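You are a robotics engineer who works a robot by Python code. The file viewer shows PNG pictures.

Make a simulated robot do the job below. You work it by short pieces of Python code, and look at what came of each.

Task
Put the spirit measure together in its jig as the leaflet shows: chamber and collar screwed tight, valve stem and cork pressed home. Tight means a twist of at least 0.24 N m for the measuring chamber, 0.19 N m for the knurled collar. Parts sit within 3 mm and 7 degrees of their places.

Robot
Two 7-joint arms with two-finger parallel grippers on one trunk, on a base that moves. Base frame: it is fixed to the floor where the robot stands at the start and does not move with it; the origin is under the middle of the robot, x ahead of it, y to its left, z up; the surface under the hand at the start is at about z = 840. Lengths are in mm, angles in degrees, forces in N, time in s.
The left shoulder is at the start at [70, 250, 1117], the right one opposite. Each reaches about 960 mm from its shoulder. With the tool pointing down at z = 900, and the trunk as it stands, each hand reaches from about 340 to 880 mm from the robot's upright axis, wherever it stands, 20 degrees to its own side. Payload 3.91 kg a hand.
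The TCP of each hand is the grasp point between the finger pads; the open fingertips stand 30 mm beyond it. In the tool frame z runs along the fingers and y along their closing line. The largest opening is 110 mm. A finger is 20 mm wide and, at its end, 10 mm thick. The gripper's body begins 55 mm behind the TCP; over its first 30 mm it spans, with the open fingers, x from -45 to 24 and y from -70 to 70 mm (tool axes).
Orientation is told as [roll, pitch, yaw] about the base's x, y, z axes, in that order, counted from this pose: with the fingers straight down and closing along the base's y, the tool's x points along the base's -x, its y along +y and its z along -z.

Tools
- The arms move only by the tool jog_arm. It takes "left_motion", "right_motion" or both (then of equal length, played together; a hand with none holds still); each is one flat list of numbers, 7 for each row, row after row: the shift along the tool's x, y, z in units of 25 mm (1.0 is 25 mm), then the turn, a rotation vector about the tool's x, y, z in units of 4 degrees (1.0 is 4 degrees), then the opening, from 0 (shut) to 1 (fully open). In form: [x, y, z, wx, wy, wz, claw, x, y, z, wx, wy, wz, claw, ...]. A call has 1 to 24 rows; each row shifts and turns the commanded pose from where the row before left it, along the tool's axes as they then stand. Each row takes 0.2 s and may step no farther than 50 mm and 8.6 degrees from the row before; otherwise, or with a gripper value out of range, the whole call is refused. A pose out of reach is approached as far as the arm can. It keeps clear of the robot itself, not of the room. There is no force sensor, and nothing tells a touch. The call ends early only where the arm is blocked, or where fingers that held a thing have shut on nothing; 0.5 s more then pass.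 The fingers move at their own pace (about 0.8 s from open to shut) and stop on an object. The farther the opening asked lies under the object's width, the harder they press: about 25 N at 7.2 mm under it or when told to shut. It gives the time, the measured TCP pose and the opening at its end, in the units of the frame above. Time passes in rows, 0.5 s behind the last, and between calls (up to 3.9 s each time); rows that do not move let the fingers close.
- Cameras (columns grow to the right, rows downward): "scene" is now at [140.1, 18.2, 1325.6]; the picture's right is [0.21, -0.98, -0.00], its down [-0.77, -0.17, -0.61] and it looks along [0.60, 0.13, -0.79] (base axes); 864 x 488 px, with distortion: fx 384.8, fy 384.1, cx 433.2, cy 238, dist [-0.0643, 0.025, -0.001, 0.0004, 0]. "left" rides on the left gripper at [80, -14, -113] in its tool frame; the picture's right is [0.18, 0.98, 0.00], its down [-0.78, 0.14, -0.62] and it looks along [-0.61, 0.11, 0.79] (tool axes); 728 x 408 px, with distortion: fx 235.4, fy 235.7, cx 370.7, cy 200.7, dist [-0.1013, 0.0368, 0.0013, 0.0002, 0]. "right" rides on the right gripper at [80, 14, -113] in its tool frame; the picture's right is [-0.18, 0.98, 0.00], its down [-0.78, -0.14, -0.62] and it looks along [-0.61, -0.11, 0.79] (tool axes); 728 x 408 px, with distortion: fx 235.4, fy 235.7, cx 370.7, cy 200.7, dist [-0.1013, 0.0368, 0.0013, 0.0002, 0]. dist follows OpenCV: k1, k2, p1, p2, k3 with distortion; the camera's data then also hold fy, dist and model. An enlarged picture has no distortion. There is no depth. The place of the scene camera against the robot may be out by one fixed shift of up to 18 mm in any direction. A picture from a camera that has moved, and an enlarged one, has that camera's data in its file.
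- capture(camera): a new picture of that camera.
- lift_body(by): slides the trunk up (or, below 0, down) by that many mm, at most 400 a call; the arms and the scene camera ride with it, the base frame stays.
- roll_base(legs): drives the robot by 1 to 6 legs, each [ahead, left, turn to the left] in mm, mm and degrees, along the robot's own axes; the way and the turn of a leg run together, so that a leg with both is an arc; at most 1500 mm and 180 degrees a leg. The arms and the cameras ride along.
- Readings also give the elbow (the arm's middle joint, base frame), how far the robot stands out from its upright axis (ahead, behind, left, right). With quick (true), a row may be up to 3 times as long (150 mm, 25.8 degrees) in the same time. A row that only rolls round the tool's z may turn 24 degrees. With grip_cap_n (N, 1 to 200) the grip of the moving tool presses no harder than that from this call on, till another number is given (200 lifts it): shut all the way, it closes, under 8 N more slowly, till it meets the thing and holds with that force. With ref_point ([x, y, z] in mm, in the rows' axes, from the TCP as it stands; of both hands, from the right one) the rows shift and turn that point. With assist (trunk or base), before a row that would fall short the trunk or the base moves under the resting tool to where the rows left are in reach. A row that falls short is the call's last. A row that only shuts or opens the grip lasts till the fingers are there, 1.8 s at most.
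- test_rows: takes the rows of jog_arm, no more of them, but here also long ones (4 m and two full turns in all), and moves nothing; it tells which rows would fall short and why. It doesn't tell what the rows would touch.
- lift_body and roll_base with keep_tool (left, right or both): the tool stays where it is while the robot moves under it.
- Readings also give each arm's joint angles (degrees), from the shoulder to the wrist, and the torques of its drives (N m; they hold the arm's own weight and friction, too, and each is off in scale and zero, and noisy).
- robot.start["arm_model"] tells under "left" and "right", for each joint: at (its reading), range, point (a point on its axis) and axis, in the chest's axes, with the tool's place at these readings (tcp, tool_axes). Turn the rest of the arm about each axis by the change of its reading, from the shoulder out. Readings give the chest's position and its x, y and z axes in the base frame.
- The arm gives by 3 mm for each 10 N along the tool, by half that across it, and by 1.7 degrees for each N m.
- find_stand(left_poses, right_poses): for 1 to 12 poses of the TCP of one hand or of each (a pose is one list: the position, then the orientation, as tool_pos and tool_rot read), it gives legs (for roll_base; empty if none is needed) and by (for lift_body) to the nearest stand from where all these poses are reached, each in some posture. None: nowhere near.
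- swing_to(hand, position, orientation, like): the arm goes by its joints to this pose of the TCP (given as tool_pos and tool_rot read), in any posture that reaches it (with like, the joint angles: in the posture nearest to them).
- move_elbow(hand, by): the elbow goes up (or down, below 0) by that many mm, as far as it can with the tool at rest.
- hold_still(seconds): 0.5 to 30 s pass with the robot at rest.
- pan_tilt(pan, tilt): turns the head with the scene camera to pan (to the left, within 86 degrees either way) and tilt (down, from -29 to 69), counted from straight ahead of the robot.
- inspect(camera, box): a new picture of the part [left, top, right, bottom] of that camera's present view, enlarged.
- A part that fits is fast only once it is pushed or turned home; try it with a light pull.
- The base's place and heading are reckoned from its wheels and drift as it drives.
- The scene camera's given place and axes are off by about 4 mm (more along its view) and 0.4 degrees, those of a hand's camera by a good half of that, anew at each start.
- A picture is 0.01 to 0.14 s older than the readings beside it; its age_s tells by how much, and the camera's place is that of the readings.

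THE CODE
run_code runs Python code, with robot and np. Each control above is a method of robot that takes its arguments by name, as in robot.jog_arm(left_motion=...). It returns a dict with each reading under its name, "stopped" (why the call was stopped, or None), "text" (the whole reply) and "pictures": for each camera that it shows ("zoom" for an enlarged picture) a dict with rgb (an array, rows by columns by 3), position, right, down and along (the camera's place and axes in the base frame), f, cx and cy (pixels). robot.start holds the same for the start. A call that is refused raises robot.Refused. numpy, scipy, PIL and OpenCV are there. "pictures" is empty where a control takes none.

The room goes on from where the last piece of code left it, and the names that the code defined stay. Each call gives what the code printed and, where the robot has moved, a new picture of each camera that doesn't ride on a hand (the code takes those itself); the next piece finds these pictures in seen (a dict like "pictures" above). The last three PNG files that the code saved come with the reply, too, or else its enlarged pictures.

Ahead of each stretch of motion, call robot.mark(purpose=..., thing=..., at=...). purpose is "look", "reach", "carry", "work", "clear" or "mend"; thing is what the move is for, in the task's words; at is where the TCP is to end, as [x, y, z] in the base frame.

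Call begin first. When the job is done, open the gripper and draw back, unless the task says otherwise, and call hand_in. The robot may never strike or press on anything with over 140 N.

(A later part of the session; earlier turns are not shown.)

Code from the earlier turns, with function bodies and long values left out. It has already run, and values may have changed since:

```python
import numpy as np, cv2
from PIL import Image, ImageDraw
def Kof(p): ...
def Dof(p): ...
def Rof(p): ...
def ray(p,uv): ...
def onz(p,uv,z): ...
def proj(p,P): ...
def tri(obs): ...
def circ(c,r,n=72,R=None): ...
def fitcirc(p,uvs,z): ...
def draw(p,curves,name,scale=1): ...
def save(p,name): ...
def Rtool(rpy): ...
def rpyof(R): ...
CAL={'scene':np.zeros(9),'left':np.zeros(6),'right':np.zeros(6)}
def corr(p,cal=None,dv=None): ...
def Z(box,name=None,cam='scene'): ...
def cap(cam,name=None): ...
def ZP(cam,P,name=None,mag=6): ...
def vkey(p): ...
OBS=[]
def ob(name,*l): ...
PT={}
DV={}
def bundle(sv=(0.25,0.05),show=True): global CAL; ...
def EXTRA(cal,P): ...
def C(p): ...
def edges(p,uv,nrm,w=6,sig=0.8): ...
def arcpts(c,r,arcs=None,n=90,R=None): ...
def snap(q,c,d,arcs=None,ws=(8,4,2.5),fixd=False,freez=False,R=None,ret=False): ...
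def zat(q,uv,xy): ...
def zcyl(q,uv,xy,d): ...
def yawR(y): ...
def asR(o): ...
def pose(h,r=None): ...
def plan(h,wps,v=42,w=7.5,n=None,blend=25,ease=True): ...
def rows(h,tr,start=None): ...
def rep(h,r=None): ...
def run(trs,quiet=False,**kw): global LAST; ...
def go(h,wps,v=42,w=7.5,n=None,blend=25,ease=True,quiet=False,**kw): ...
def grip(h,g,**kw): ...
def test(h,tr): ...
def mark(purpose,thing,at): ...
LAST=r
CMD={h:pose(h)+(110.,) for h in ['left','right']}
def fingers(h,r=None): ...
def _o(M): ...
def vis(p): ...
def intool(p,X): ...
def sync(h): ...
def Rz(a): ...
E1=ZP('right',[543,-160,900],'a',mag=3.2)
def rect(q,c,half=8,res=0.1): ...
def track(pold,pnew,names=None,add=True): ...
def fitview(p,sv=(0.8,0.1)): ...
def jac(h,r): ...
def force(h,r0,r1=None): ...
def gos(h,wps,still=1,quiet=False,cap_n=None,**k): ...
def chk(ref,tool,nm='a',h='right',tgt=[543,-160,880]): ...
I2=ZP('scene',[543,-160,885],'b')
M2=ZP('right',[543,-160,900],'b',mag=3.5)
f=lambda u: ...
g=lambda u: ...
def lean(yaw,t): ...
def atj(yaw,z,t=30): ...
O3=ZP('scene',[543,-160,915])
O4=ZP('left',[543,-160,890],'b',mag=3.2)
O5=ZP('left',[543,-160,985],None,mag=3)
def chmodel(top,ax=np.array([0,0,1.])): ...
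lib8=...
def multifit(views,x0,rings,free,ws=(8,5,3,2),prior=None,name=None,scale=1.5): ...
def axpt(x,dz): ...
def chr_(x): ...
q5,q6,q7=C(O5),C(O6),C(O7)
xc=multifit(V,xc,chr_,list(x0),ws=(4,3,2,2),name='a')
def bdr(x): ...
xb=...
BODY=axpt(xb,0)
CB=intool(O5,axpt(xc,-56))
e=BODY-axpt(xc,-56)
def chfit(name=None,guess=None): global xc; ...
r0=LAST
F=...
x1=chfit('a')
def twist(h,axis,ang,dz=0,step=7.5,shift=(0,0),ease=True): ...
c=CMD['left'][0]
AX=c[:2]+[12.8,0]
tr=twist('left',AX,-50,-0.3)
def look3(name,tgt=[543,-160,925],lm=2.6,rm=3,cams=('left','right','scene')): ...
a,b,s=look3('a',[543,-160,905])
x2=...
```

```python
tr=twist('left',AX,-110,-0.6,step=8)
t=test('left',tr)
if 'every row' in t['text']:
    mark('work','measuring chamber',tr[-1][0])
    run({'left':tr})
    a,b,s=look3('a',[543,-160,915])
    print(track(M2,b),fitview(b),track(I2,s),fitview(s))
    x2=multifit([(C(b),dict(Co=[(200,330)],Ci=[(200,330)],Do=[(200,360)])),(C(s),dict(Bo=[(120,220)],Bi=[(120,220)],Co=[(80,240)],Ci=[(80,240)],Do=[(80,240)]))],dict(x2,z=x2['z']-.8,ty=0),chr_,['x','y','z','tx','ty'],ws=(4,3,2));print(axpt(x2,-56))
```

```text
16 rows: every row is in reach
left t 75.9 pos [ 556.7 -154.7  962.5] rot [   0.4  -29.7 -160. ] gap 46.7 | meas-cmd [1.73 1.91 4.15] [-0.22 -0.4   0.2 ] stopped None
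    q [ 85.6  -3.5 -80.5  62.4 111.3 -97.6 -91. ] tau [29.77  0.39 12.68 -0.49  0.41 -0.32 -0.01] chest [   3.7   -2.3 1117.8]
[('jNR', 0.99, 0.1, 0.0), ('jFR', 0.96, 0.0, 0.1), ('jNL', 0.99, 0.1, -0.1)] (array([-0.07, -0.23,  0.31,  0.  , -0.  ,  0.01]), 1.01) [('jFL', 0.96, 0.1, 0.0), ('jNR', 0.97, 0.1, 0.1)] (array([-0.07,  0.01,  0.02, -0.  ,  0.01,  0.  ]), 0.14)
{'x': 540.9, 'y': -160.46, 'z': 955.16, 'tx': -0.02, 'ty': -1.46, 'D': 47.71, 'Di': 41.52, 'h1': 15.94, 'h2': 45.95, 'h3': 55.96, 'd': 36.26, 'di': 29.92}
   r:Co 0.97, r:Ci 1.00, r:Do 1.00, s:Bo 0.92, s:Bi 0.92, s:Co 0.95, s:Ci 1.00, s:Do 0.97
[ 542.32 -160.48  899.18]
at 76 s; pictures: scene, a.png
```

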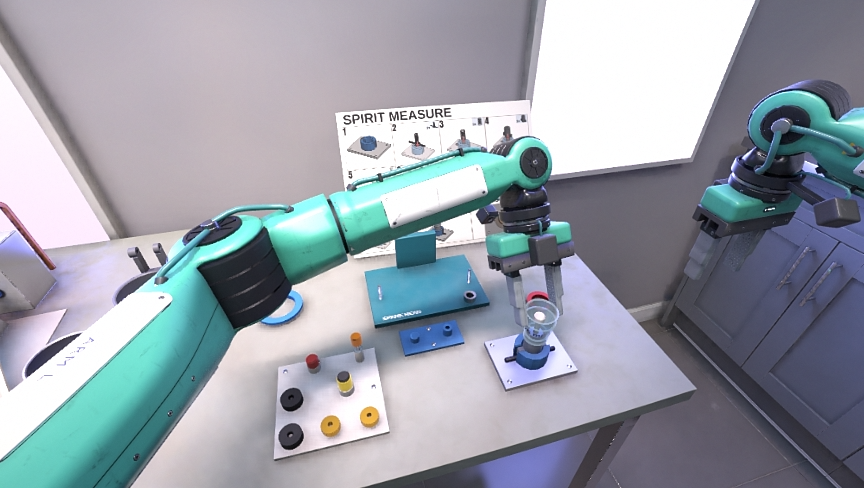

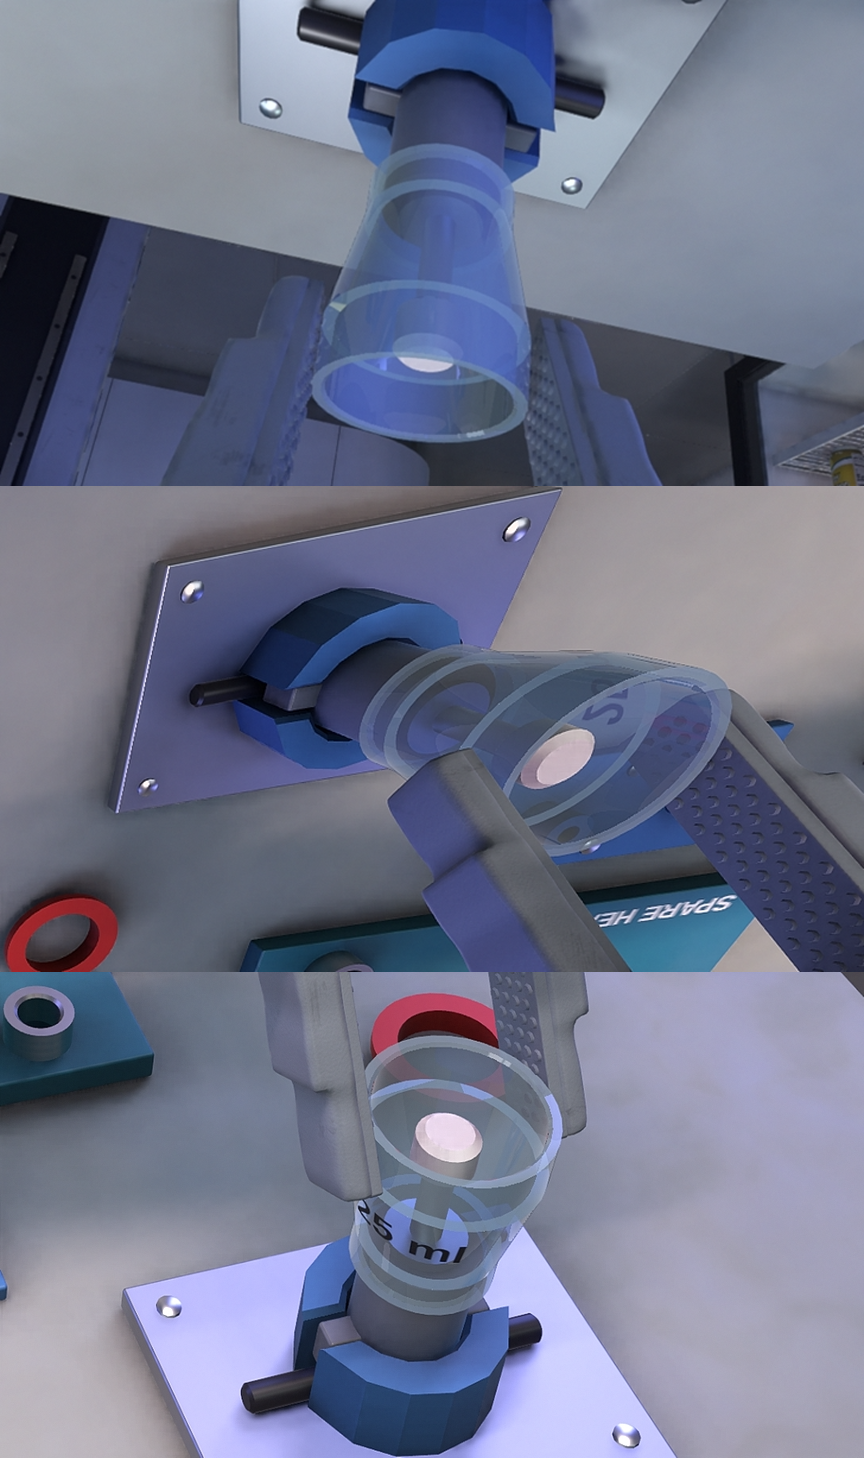

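```python
c,Rc,_=CMD['left']
mark('clear','measuring chamber',[470,130,1060])
grip('left',72)
tr=plan('left',[(c-Rc[:,2]*45+[0,0,30],Rc,76),([470,130,1060],lean(-10,0),80)],v=45,w=8.3,blend=30)
t=test('left',tr)
if 'every row' in t['text']:
    run({'left':tr})
    a,b,s=look3('a',[543,-160,915],lm=3.5)
    print(track(M2,b),fitview(b),track(I2,s),fitview(s))
    x2=multifit([(C(b),dict(Ao=None,Co=[(200,330)],Ci=[(200,330)],Do=[(200,360)])),(C(s),dict(Ao=None,Bo=[(120,220)],Bi=[(120,220)],Co=[(80,240)],Ci=[(80,240)],Do=[(80,240)]))],dict(x2,x=543.2,z=954.7,ty=0),chr_,['x','y','z','tx','ty'],ws=(5,4,3,2));print(axpt(x2,-56))
    PL,PR,PS=a,b,s
```

```text
left t 76.5 pos [ 556.1 -155.3  960. ] rot [   0.2  -30.3 -159.9] gap 71.6 | meas-cmd [1.13 1.31 1.65] [-0.27  0.22  0.2 ] stopped None
    q [ 85.4  -3.6 -80.4  62.2 111.6 -97.8 -91.1] tau [33.35 -0.35 14.04 -0.67  0.44 -0.31  0.14] chest [   3.9   -2.3 1117.7]
22 rows: every row is in reach
left t 81.4 pos [ 469.8  129.  1061.9] rot [  0.3  -0.1 -10.2] gap 78.8 | meas-cmd [-0.2 -1.   1.9] [ 0.28 -0.15 -0.2 ] stopped None
    q [113.2  39.2 -94.7 117.4 110.1 -90.7  67.4] tau [24.34 -1.14 14.25 -4.02  0.05 -0.34  0.06] chest [   4.2   -0.6 1117.5]
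[('jNR', 0.99, 0.1, 0.0), ('jFR', 0.99, 0.1, 0.0), ('jNL', 0.99, 0.0, -0.1)] (array([-0.06, -0.13,  0.21,  0.  , -0.  ,  0.01]), 0.8) [('jFL', 0.93, 0.1, 0.0), ('jNR', 0.97, 0.1, 0.1)] (array([-0.07,  0.01,  0.02, -0.  ,  0.01,  0.  ]), 0.14)
{'x': 544.18, 'y': -160.38, 'z': 955.07, 'tx': 0.09, 'ty': 0.01, 'D': 47.71, 'Di': 41.52, 'h1': 15.94, 'h2': 45.95, 'h3': 55.96, 'd': 36.26, 'di': 29.92}
   r:Ao 0.93, r:Co 0.94, r:Ci 1.00, r:Do 1.00, s:Ao 1.00, s:Bo 1.00, s:Bi 1.00, s:Co 0.95, s:Ci 1.00, s:Do 0.97
[ 544.17 -160.3   899.07]
at 81 s; pictures: scene, a.png
```

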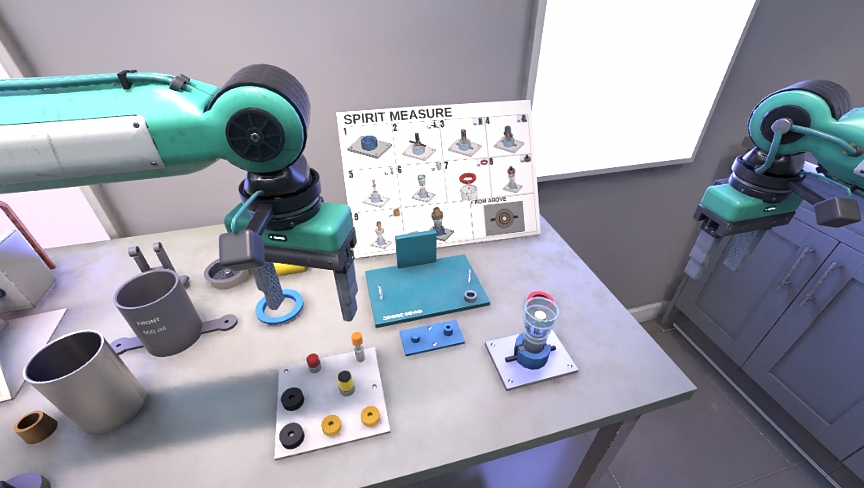

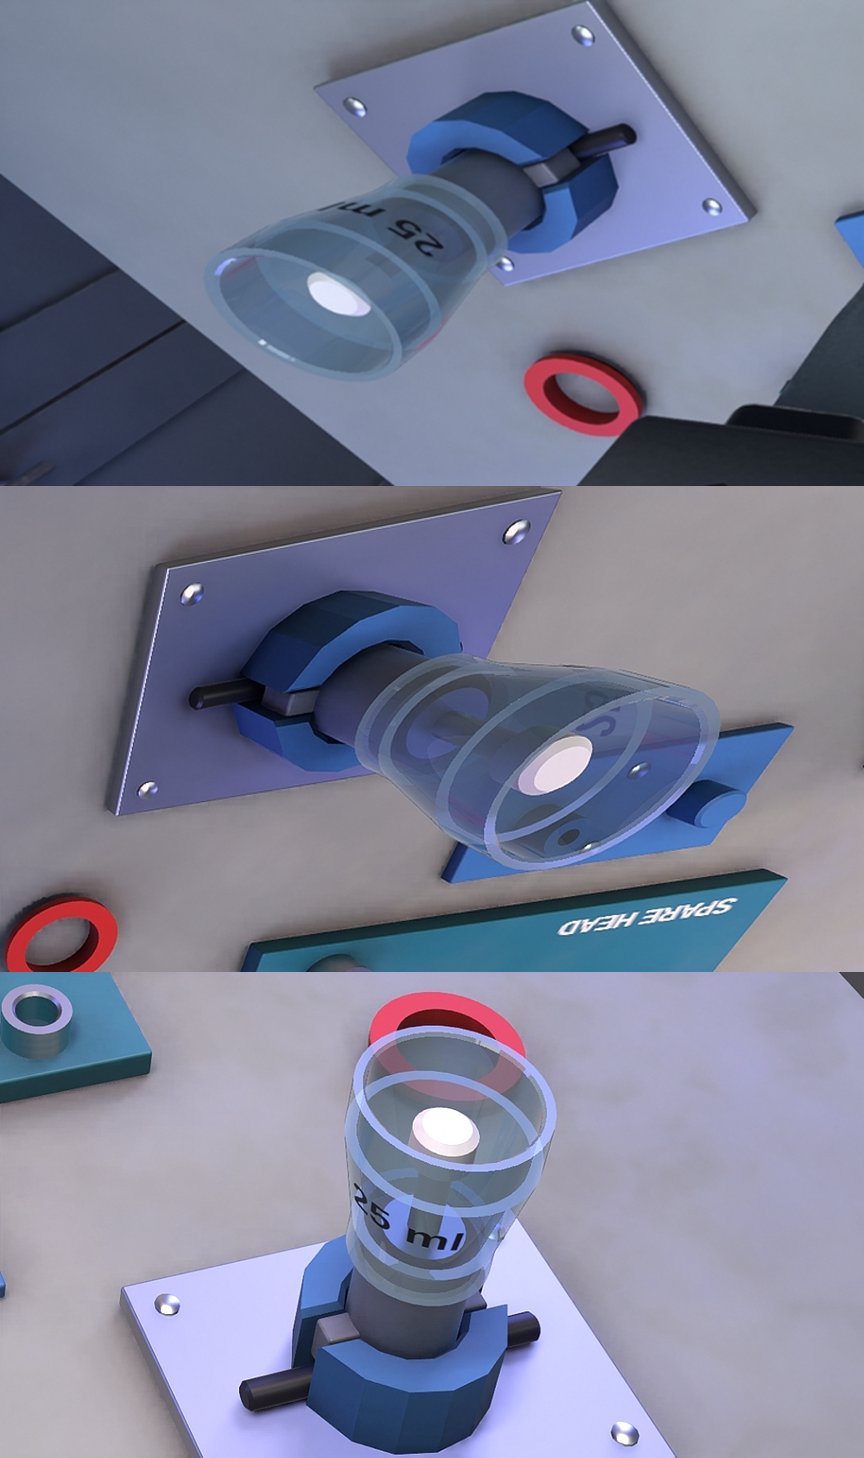

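```python
k=728/864
ob('jNR',PL,(np.array([355,106.5])+.5)*k-.5);ob('jNL',PL,(np.array([583,35])+.5)*k-.5);ob('jFL',PL,(np.array([711.5,206.5])+.5)*k-.5)
print(fitview(PL))
tr=plan('right',[([548,-185,1025],46,72),([543.5,-159.8,995],50,70),([543.5,-159.8,962.5],50,62)],v=40,blend=22)
t=test('right',tr)
if 'every row' in t['text']:
    mark('reach','measuring chamber',[543.5,-160,964])
    run({'right':tr+[tr[-1]]})
    Q1=ZP('right',[543,-160,920],'a',mag=2.2);print(track(E1,Q1),fitview(Q1));print(vis(Q1)[0])
    s=snap(C(Q1),[544.1,-160.3,955],47.7,ws=(8,4,2),fixd=True);print(s,intool(Q1,s[0]))
    print([l for l in LAST['text'].split('\n') if 'allow' in l])
```

```text
(array([ 0.23,  0.59, -0.06,  0.03, -0.02,  0.02]), 0.6)
10 rows: every row is in reach
right t 84.5 pos [ 543.4 -160.8  960.1] rot [-0.3  0.1 50. ] gap 61.0 | meas-cmd [-0.1 -1.  -2.4] [-0.27 -0.17  0.  ] stopped None
    q [  98.    40.8  -94.4  109.4  -84.5   88.7 -161.5] tau [31.    1.81 10.72 -3.3  -0.02 -0.09 -0.43] chest [   3.4   -0.8 1116.7]
[('jFR', 0.78, -0.1, -2.0)] (array([-0.07,  1.42,  0.03,  0.07,  0.  ,  0.03]), 0.69)
[ 542.98 -159.5   961.13]
(array([ 544.28, -160.34,  955.  ]), 47.7, 0.9) [-0.19 -1.51  6.14]
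["right joints allow a turn about the tool's z of: [350.0, -10.0]"]
at 85 s; pictures: scene, a.png
```

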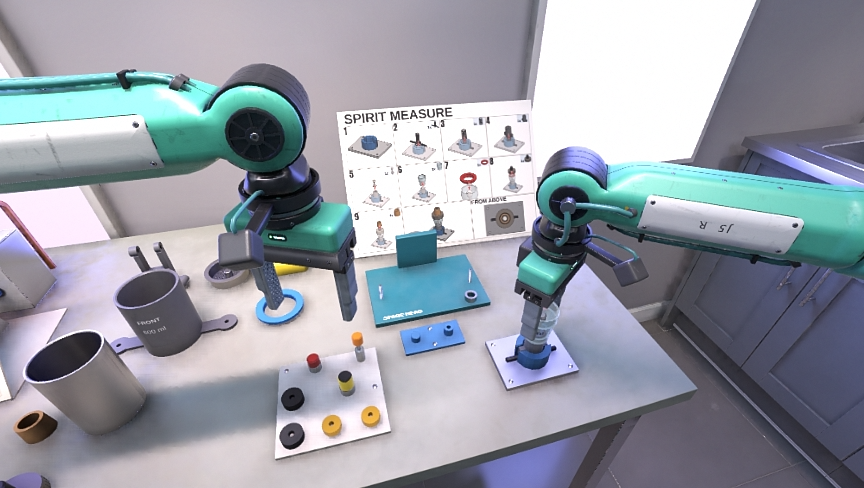

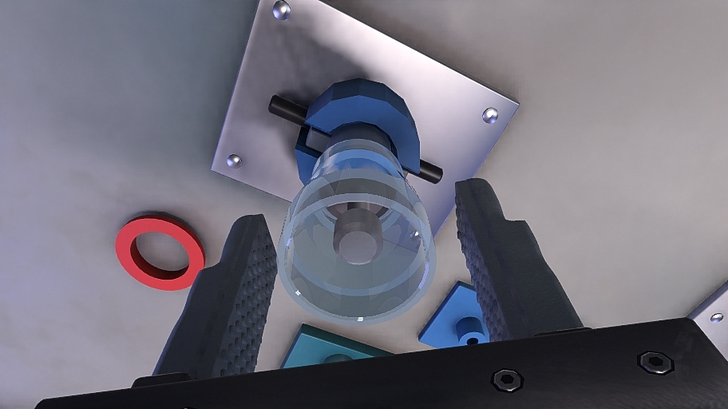

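```python
c,Rc,_=CMD['right'];c2=c+[1.2,-1.0,0];Rc=Rtool([0.2,0,50])
run({'right':[(c2,Rc,55),(c2,Rc,0)]},grip_cap_n=10)
r0=LAST
def chpose(z0):
    a=ZP('left',[543,-160,915],None,mag=3.5);s=ZP('scene',[543,-160,915])
    if track(PL,a): fitview(a)
    if track(I2,s): fitview(s)
    x=multifit([(C(a),dict(Co=[(40,200)],Ci=[(40,200)],Do=[(40,200)])),(C(s),dict(Co=[(80,240)],Ci=[(80,240)],Do=[(80,240)]))],dict(x2,x=543.8,z=z0,ty=0,tx=0),chr_,['x','y','z'],ws=(5,4,3,2))
    return x,a,s
def spin(h,ang,dz=0,step=22,shift=(0,0),ease=True,**k):
    p,R,g=CMD[h];n=1
    def prof(n):
        kk=np.arange(n)+.5; a=np.minimum(1,np.minimum(kk,n-kk)/1.0) if ease else np.ones(n); return a/a.sum()
    while prof(n).max()*abs(ang)>step: n+=1
    tr=[(p-R[:,2]*dz*s,R@Rz(ang*s),g) for s in np.cumsum(prof(n))]
    return run({h:tr},**k)
mark('work','measuring chamber',[544,-160,959])
try:
    spin('right',66,-0.5)
except robot.Refused as e:
    print('refused',e)
x3,a,s=chpose(954.7);print(force('right',r0))
look3('a',[543,-160,915],lm=3.5,rm=2.2);
```

```text
right t 86.0 pos [ 544.2 -162.1  961.2] rot [ 0.2 -0.2 49.9] gap 47.6 | meas-cmd [-0.5 -1.3 -1.3] [ 0.15 -0.13 -0.1 ] stopped None
    q [  98.3   41.1  -94.9  109.3  -84.1   88.1 -162.1] tau [30.17  0.69 10.9  -3.81 -0.07 -0.13 -0.43] chest [   4.5   -0.1 1118. ]
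right t 87.4 pos [ 543.5 -160.6  963.1] rot [  0.3   0.1 -16.4] gap 47.6 | meas-cmd [-1.2  0.2  1.1] [ 0.19 -0.14 -0.4 ] stopped None
    q [ 99.9  41.  -96.5 109.3 -83.   87.1 -96. ] tau [30.71  0.99 10.78 -3.53  0.11  0.32 -0.25] chest [   6.    -0.4 1116. ]
{'x': 546.92, 'y': -162.11, 'z': 953.47, 'tx': 0.0, 'ty': 0.0, 'D': 47.71, 'Di': 41.52, 'h1': 15.94, 'h2': 45.95, 'h3': 55.96, 'd': 36.26, 'di': 29.92}
   l:Co 0.55, l:Ci 0.72, l:Do 0.50, s:Co 0.88, s:Ci 1.00, s:Do 0.97
[-1.78 -1.77  1.18]
at 87 s; pictures: scene, a.png
```

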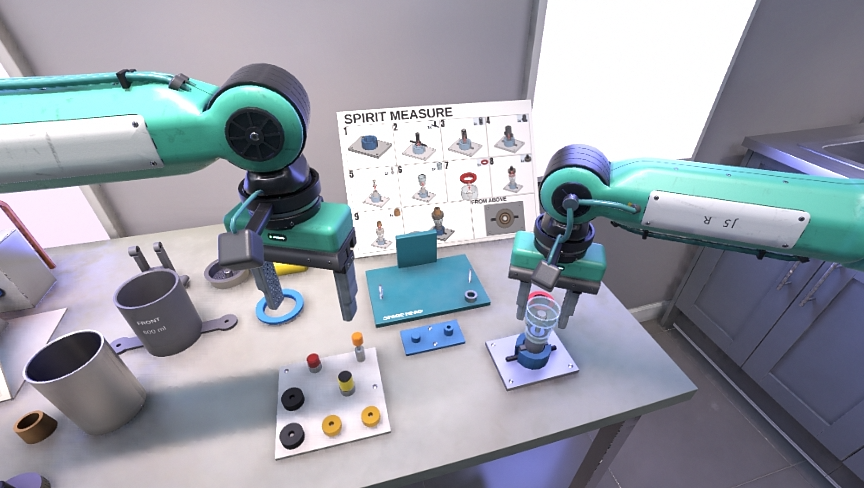

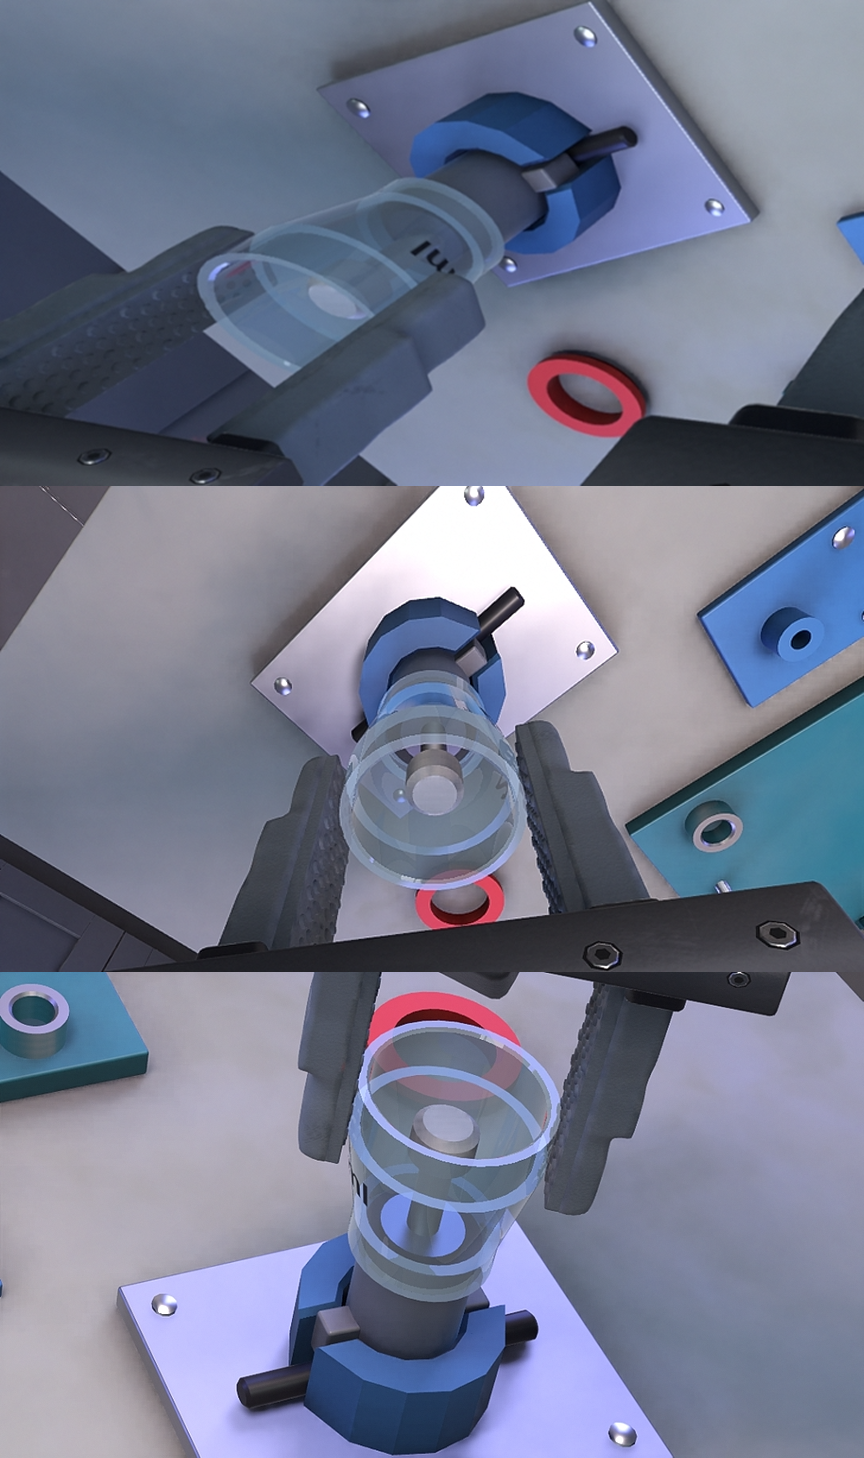

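```python
def depth(s0,name=None):
    p=ZP('right',[543,-160,948],None,mag=4);q=C(p);P,R=vis(p);y=rpyof(R)[2]
    t=P+R@DT
    rr=lambda x: dict(Ao=(0,47.7),Bo=(-15.94,47.7),Bi=(-15.94,41.5),S=(-x['s'],13.0),S2=(-x['s']-1.5,16))
    x=multifit([(q,dict(Ao=[(y-65,y+65),(y+115,y+245)],Bo=[(y+120,y+240)],Bi=[(y+120,y+240)]))],dict(x=t[0],y=t[1],z=t[2],tx=0,ty=0,s=s0),rr,['x','y','z'],ws=(7,4,2))
    x=multifit([(q,dict(S=None,S2=[(y-80,y+80)]))],x,rr,['s'],ws=(4,3,2),name=name)
    print('   top in tool',intool(p,axpt(x,0)),'s',round(x['s'],2))
    return x['s'],p
DT=np.array([-0.2,0.4,6.2])
s_,pz0=depth(9.8,'b')
c,Rc,g=CMD['right']
tr=[(c+[-0.3,0.9,-1.8],Rc@Rz(6),g)];tr+=[(tr[0][0]+[0,0,-0.12*i],Rc@Rz(6+20*i),g) for i in (1,2,3,4)]
run({'right':tr});print(force('right',r0))
s_,pz=depth(s_-0.5,'c')
look3('a',[543,-160,915],lm=3.5,rm=2.2,cams=('left','scene'));
```

```text
{'x': 543.65, 'y': -160.91, 'z': 958.18, 'tx': 0.0, 'ty': 0.0, 's': 9.8}
   r:Ao 1.00, r:Bo 0.80, r:Bi 0.97
{'x': 543.65, 'y': -160.91, 'z': 958.18, 'tx': 0.0, 'ty': 0.0, 's': 11.41}
   r:S 0.68, r:S2 0.57
   top in tool [-0.06  0.8   5.59] s 11.41
right t 88.8 pos [ 545.4 -160.3  961.5] rot [   0.3    0.3 -102.3] gap 47.6 | meas-cmd [ 1.   -0.4   1.78] [ 0.1  -0.51 -0.3 ] stopped None
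    q [ 103.2   40.5 -101.   109.4  -81.7   84.1  -10.2] tau [30.97  0.27 10.01 -3.57  0.28  0.05 -0.21] chest [   4.5   -0.1 1117.2]
[-1.83 -0.37 -0.33]
{'x': 546.89, 'y': -161.84, 'z': 956.44, 'tx': 0.0, 'ty': 0.0, 's': 10.91}
   r:Ao 0.65, r:Bo 0.97, r:Bi 0.93
{'x': 546.89, 'y': -161.84, 'z': 956.44, 'tx': 0.0, 'ty': 0.0, 's': 12.31}
   r:S 0.66, r:S2 0.65
   top in tool [-0.42  0.74  6.41] s 12.31
at 89 s; pictures: scene, b.png, c.png, a.png
```

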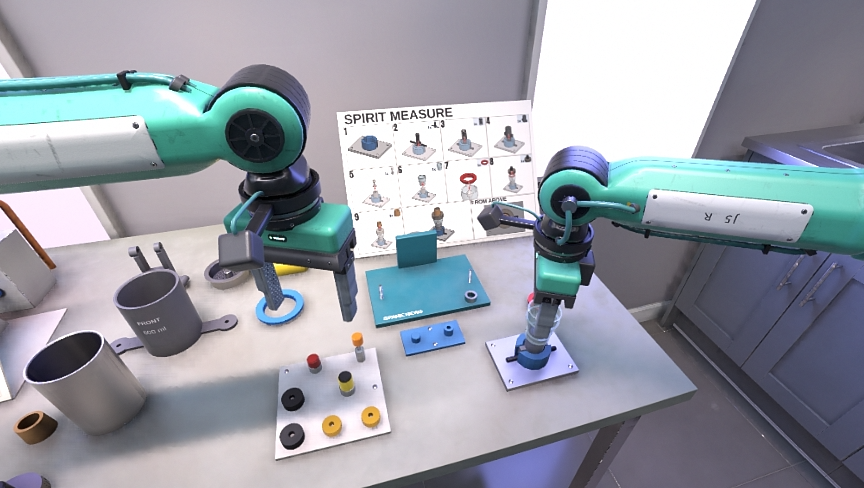

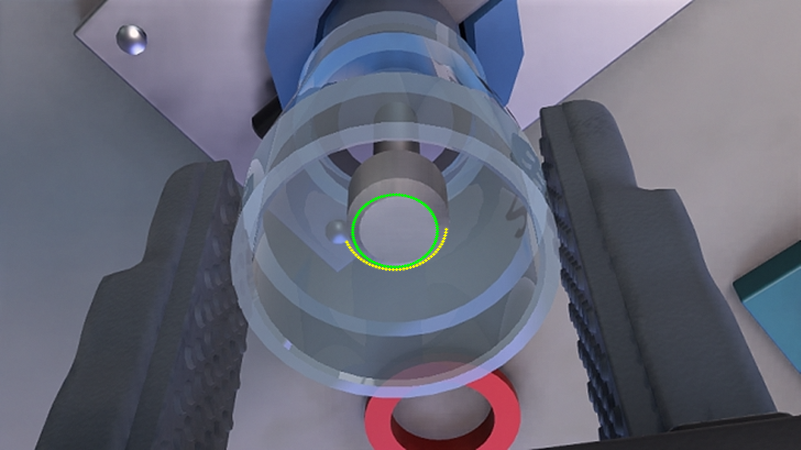

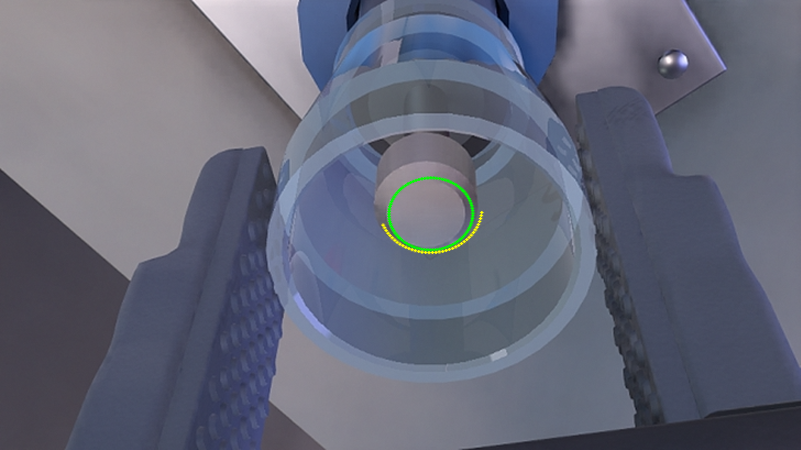

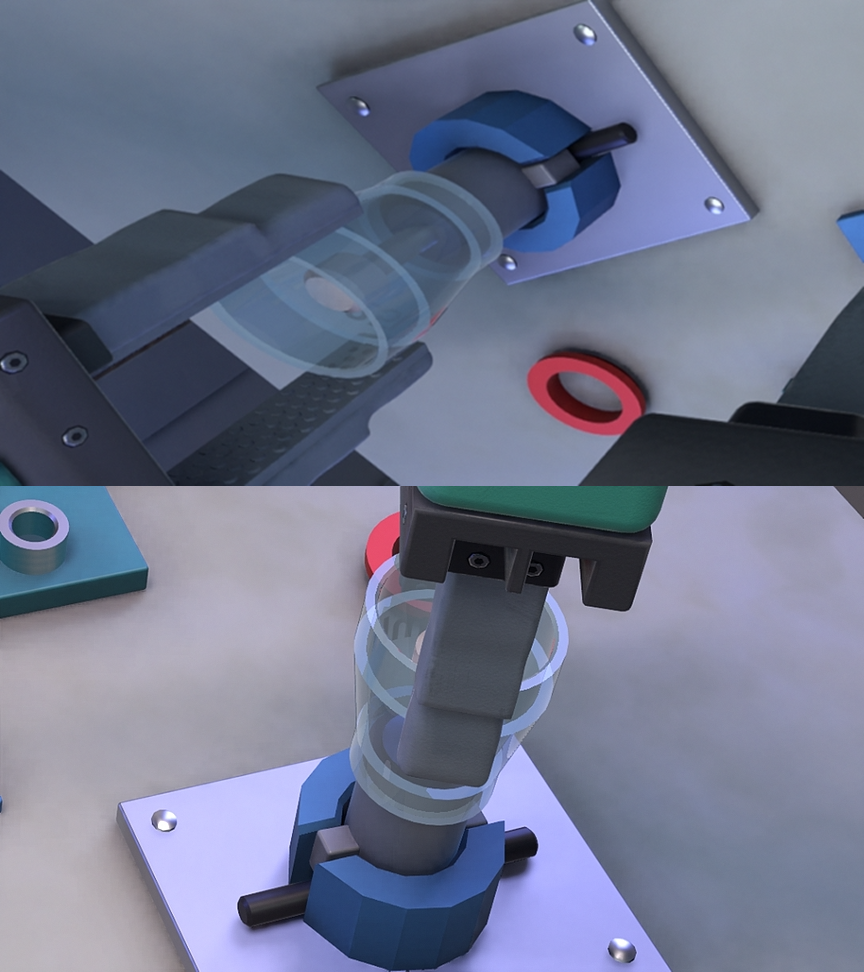

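```python
def views3(rm=2.2):
    a=ZP('left',[543,-160,915],None,mag=3.5);s=ZP('scene',[543,-160,915]);b=ZP('right',[543,-160,915],None,mag=rm)
    n=[track(PL,a),track(I2,s)]
    if n[0]: fitview(a)
    if n[1]: fitview(s)
    return a,b,s
def autoscrew(p,names=('jFL','jFR','jNL','jNR','sN','sF'),d=6.9):
    out=[]
    for n in names:
        q=C(p);u=proj(q,PT[n]);H,W=p['rgb'].shape[:2]
        if not(14<u[0]<W-14 and 14<u[1]<H-14): continue
        best=None
        for dx in (-1.5,0,1.5):
            for dy in (-1.5,0,1.5):
                try: c,dd,fr=snap(q,PT[n]+[dx,dy,0],d,ws=(3,2,1.5),fixd=True)
                except Exception: continue
                P,T=arcpts(c,d/2);uv=proj(q,P);t=proj(q,P+.01*T)-uv;t/=np.linalg.norm(t,axis=1)[:,None]
                sc=np.median(edges(q,uv,np.c_[t[:,1],-t[:,0]],1)[1])*fr
                if np.linalg.norm(c-PT[n])<3 and (best is None or sc>best[0]): best=(sc,c,fr)
        if best and best[2]>0.7 and best[0]>8: ob(n,p,proj(q,best[1]));out.append((n,round(best[0]),np.round(best[1]-PT[n],1)[:2].tolist()))
    if out: print('  screws',out,fitview(p))
    return out
a,b,s=views3()
autoscrew(b)
P,R=vis(b);print(P,rpyof(R));y=rpyof(R)[2];t=P+R@DT
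V=[(C(a),dict(Ao=[(-60,110)],Bo=[(20,120)],Co=[(20,200)],Ci=[(20,190)],Do=[(20,200)])),
   (C(b),dict(Ao=[(y-65,y+65),(y+115,y+245)],Bo=[(y+120,y+240)],Bi=[(y+120,y+240)],Co=[(y+120,y+240)],Do=[(y+120,y+240)])),
   (C(s),dict(Ao=[(200,330),(40,120)],Bo=[(190,250),(80,130)],Co=[(80,130),(200,240)],Do=[(80,240)]))]
x3=multifit(V,dict(x2,x=t[0],y=t[1],z=t[2],tx=1,ty=0),chr_,['x','y','z','tx','ty'],ws=(9,6,4,3,2),name='a',scale=1.3);print(axpt(x3,-56),intool(b,axpt(x3,0)))
st=axpt(x3,-10.5)
xs=multifit([(C(a),dict(S=None)),(C(b),dict(S=None))],dict(x=st[0],y=st[1],z=st[2],tx=0,ty=0),lambda x:dict(S=(0,12)),['x','y','z'],ws=(4,3,2),name='b')
```

```text
screws [('jNL', 17, [-1.9, -0.1])] (array([ 1.12, -0.  , -0.33,  0.  , -0.07,  0.01]), 0.63)
[ 547.48 -161.31  962.48] [   0.3     0.37 -102.23]
{'x': 547.54, 'y': -162.87, 'z': 954.15, 'tx': 1.94, 'ty': -0.69, 'D': 47.71, 'Di': 41.52, 'h1': 15.94, 'h2': 45.95, 'h3': 55.96, 'd': 36.26, 'di': 29.92}
   l:Ao 0.63, l:Bo 0.32, l:Co 0.49, l:Ci 0.56, l:Do 0.42, r:Ao 0.52, r:Bo 0.90, r:Bi 1.00, r:Co 0.90, r:Do 0.90, s:Ao 0.51, s:Bo 0.64, s:Co 0.52, s:Do 0.60
[ 548.22 -160.97  898.19] [-1.56  0.34  8.32]
{'x': 547.38, 'y': -161.73, 'z': 943.43, 'tx': 0.0, 'ty': 0.0}
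   l:S 0.66, r:S 0.87
at 89 s; pictures: a.png, b.png
```

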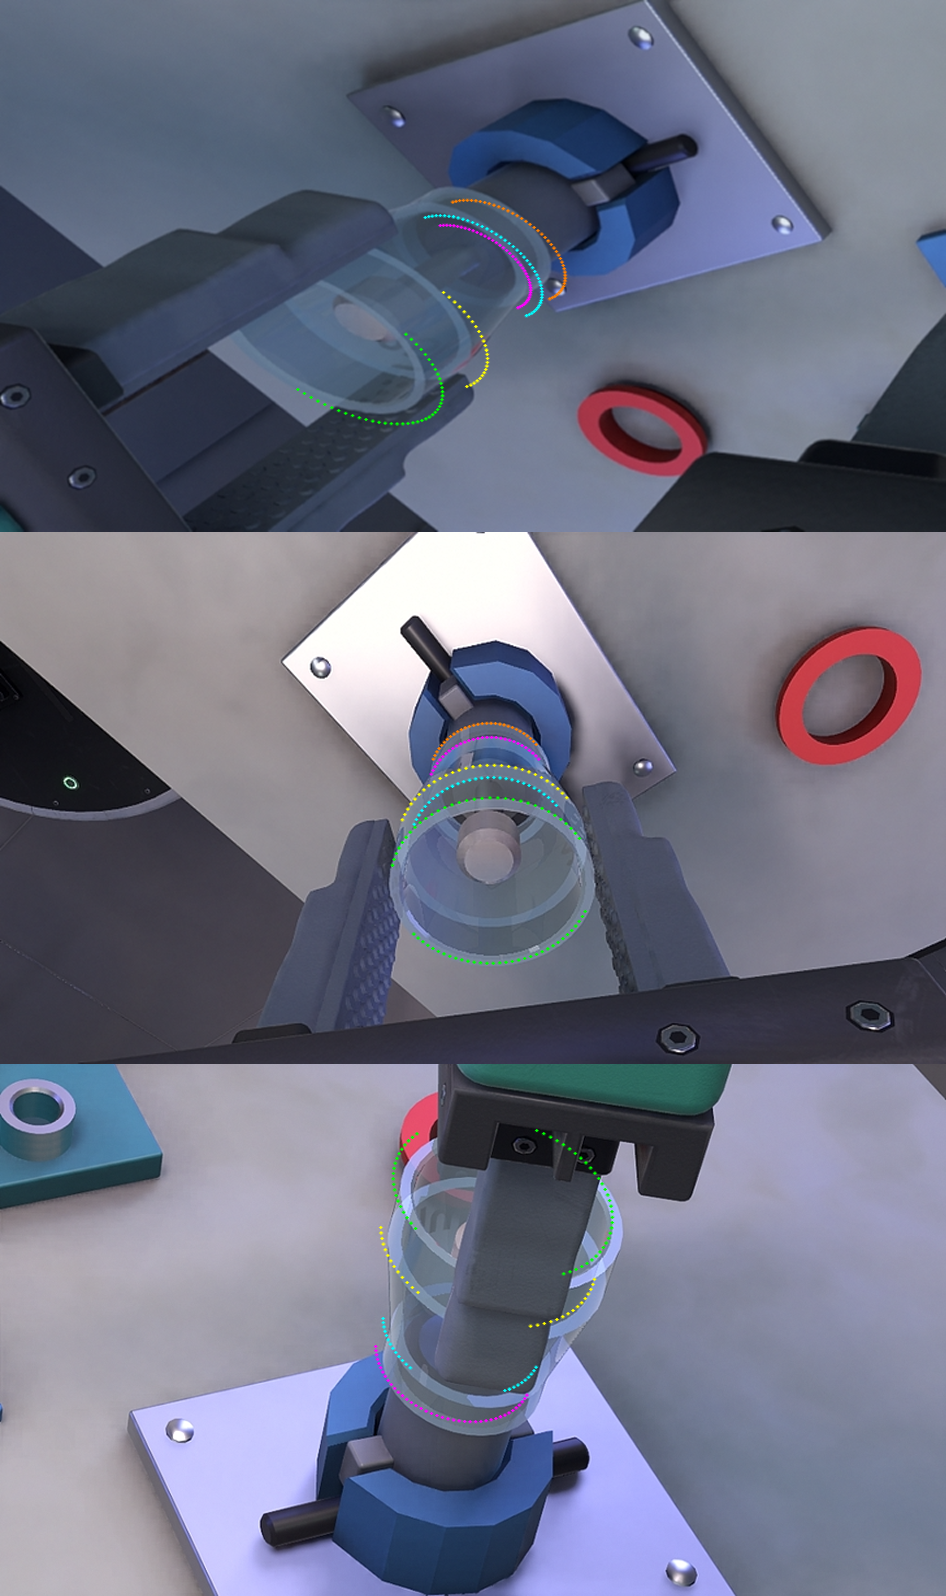

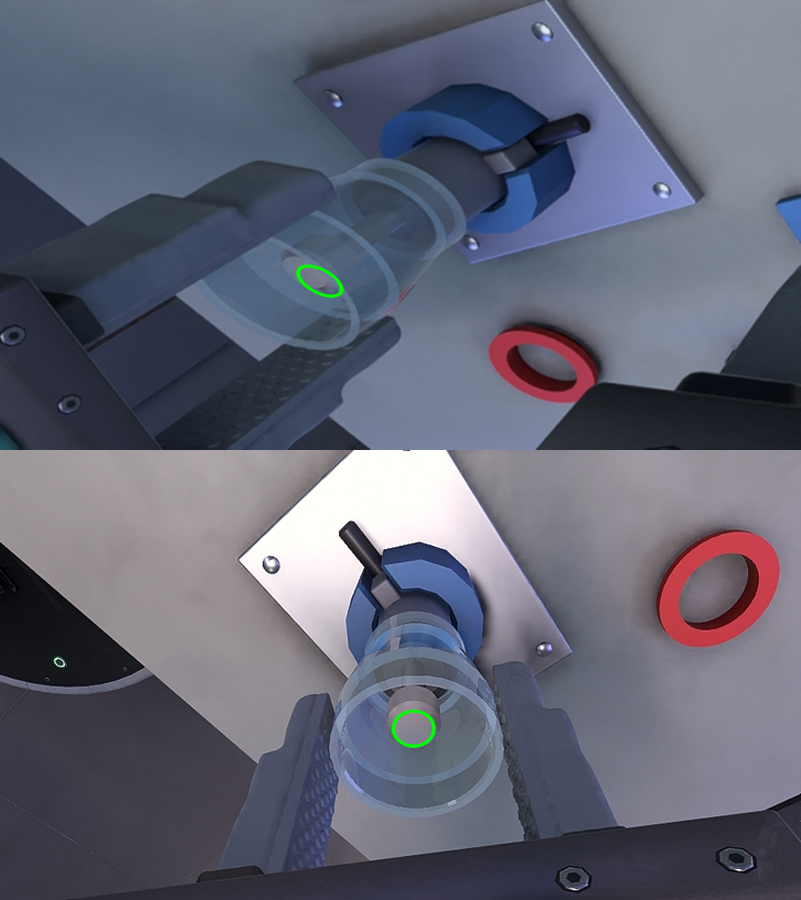

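```python
OBS[:]=[o for o in OBS if o[1] is not b and o[1] is not Q1];DV.pop(vkey(b),None);DV.pop(vkey(Q1),None)
ob('jNR',Q1,(282,10));ob('jNL',Q1,(490.5,115.5));ob('jFR',Q1,(234,161))
T1=ZP('right',[543,-160,850],'a',mag=2.2)
for n in ['jFL','jFR','jNL','jNR']: print(n,proj(C(T1),PT[n]))
x3=multifit([V[0],V[2]],dict(x2,x=543.5,y=-164,z=956,tx=2,ty=0),chr_,['x','y','z','tx','ty'],ws=(6,4,3,2),name='b',scale=1.3);print(axpt(x3,-56))
```

```text
jFL [358.04  64.97]
jFR [482.21 250.91]
jNL [237.82 175.73]
jNR [371.58 323.89]
{'x': 542.25, 'y': -163.24, 'z': 955.77, 'tx': 1.74, 'ty': -0.85, 'D': 47.71, 'Di': 41.52, 'h1': 15.94, 'h2': 45.95, 'h3': 55.96, 'd': 36.26, 'di': 29.92}
   l:Ao 0.98, l:Bo 1.00, l:Co 0.98, l:Ci 1.00, l:Do 1.00, s:Ao 0.89, s:Bo 1.00, s:Co 0.87, s:Do 1.00
[ 543.08 -161.54  899.81]
at 89 s; pictures: a.png, b.png
```

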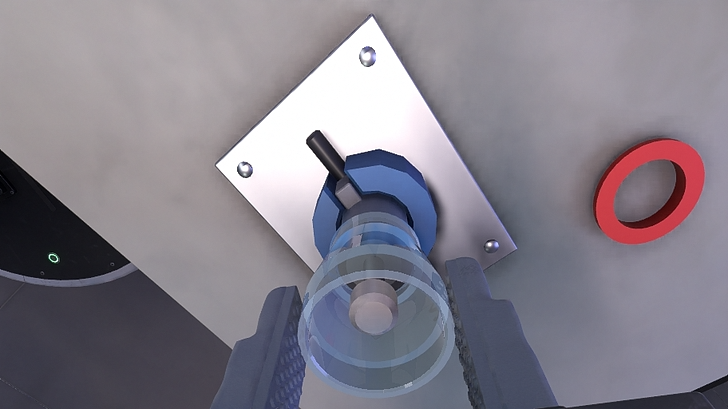

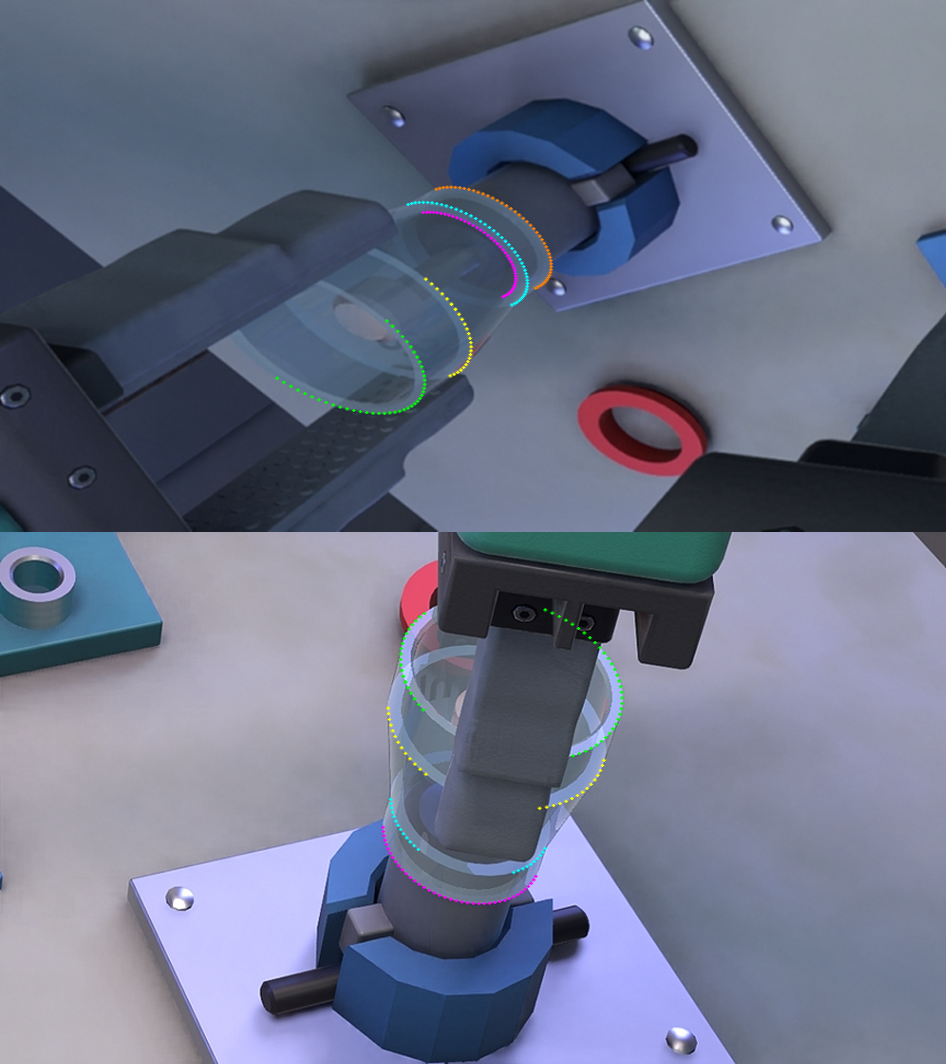

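```python
ob('jFL',T1,(367,57));ob('jNL',T1,(244.5,170));ob('jFR',T1,(491.5,246))
old={k:v.copy() for k,v in PT.items()}
bundle(sv=(0.8,0.1),show=False);print(CAL,PT['jFL']-old['jFL'],PT['jNR']-old['jNR'],DV[vkey(T1)])
JIG=np.mean([PT[n] for n in ['jFL','jFR','jNL','jNR']],0);print('JIG',JIG,'stem at rest',PT['st2'])
P,R=vis(T1);print(P,rpyof(R))
V=[(C(a),V[0][1]),(C(T1),V[1][1]),(C(s),V[2][1])]
d=PT['jFL']-old['jFL']
x3=multifit(V,dict(x3,x=x3['x']+d[0],y=x3['y']+d[1],z=x3['z']+d[2]),chr_,['x','y','z','tx','ty'],ws=(4,3,2));print(axpt(x3,-56),intool(T1,axpt(x3,0)))
st=tri([(C(a),np.array([361,320])/1.3),(C(T1),(373.5,316))]);print(st,'chamber axis there',axpt(x3,st[0][2]-x3['z']));st=st[0]
xs=multifit([(C(a),dict(S=None)),(C(T1),dict(S=None))],dict(x=st[0],y=st[1],z=st[2],tx=0,ty=0),lambda x:dict(S=(0,12)),['x','y','z'],ws=(3,2))
print('before:');xx=multifit([(C(PR),dict(Ao=None,Co=[(200,330)],Ci=[(200,330)],Do=[(200,360)])),(C(PS),dict(Ao=None,Bo=[(120,220)],Bi=[(120,220)],Co=[(80,240)],Ci=[(80,240)],Do=[(80,240)])),(C(PL),dict(Ao=None,Co=[(20,200)],Do=[(20,200)]))],dict(x2,x=x2['x']+d[0],y=x2['y']+d[1],z=x2['z']+d[2]),chr_,['x','y','z','tx','ty'],ws=(4,3,2))
s0=axpt(xx,-10.2);multifit([(C(p),dict(S=None)) for p in (PL,PR,PS)],dict(x=s0[0],y=s0[1],z=s0[2],tx=0,ty=0),lambda x:dict(S=(0,12)),['x','y','z'],ws=(3,2))
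def crop(p,P,w,h,k):
    u=proj(C(p),P);M=np.array([[k,0,w/2-k*u[0]],[0,k,h/2-k*u[1]]]);return cv2.warpAffine(p['rgb'],M,(w,h),flags=cv2.INTER_CUBIC)
Image.fromarray(np.vstack([np.hstack([crop(p,JIG+[-4,15,20],700,500,2.6) for p in (PS,s)]),np.hstack([crop(p,JIG+[-4,15,20],700,500,3.2) for p in (PL,a)])])).save('a.png')
```

```text
{'scene': array([ 1.25, -1.71,  0.47,  0.12, -0.16, -0.01,  8.31, -6.83,  0.46]), 'left': array([0.24, 0.24, 4.88, 0.02, 0.02, 0.09]), 'right': array([-1.26,  0.77,  0.09, -0.16,  0.12,  0.01])} [ 2.07 -0.58 -1.29] [ 2.14 -0.6  -1.38] [-0.65 -0.08 -0.35  0.    0.04 -0.03]
JIG [ 545.91 -160.84  849.62] stem at rest [ 545.35 -160.42  943.6 ]
[ 545.45 -161.38  962.51] [   0.2     0.35 -102.27]
{'x': 544.34, 'y': -163.77, 'z': 954.45, 'tx': 1.73, 'ty': -0.86, 'D': 47.71, 'Di': 41.52, 'h1': 15.94, 'h2': 45.95, 'h3': 55.96, 'd': 36.26, 'di': 29.92}
   l:Ao 0.98, l:Bo 0.96, l:Co 0.96, l:Ci 1.00, l:Do 1.00, r:Ao 1.00, r:Bo 0.93, r:Bi 1.00, r:Co 0.97, r:Do 1.00, s:Ao 0.89, s:Bo 0.96, s:Co 0.87, s:Do 1.00
[ 545.17 -162.08  898.48] [-2.63 -0.61  8.05]
(array([ 544.44, -161.94,  943.74]), array([0.15, 0.15])) chamber axis there [ 544.5  -163.45  943.75]
{'x': 544.42, 'y': -161.91, 'z': 944.34, 'tx': 0.0, 'ty': 0.0}
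   l:S 0.86, r:S 0.98
before:
{'x': 546.1, 'y': -161.02, 'z': 953.85, 'tx': 0.08, 'ty': -0.08, 'D': 47.71, 'Di': 41.52, 'h1': 15.94, 'h2': 45.95, 'h3': 55.96, 'd': 36.26, 'di': 29.92}
   r:Ao 0.99, r:Co 0.97, r:Ci 1.00, r:Do 1.00, s:Ao 0.90, s:Bo 0.96, s:Bi 1.00, s:Co 0.97, s:Ci 1.00, s:Do 0.97, l:Ao 0.97, l:Co 0.89, l:Do 0.98
{'x': 545.68, 'y': -160.92, 'z': 943.96, 'tx': 0.0, 'ty': 0.0}
   l:S 0.83, r:S 0.97, s:S 0.92
at 89 s; pictures: a.png
```

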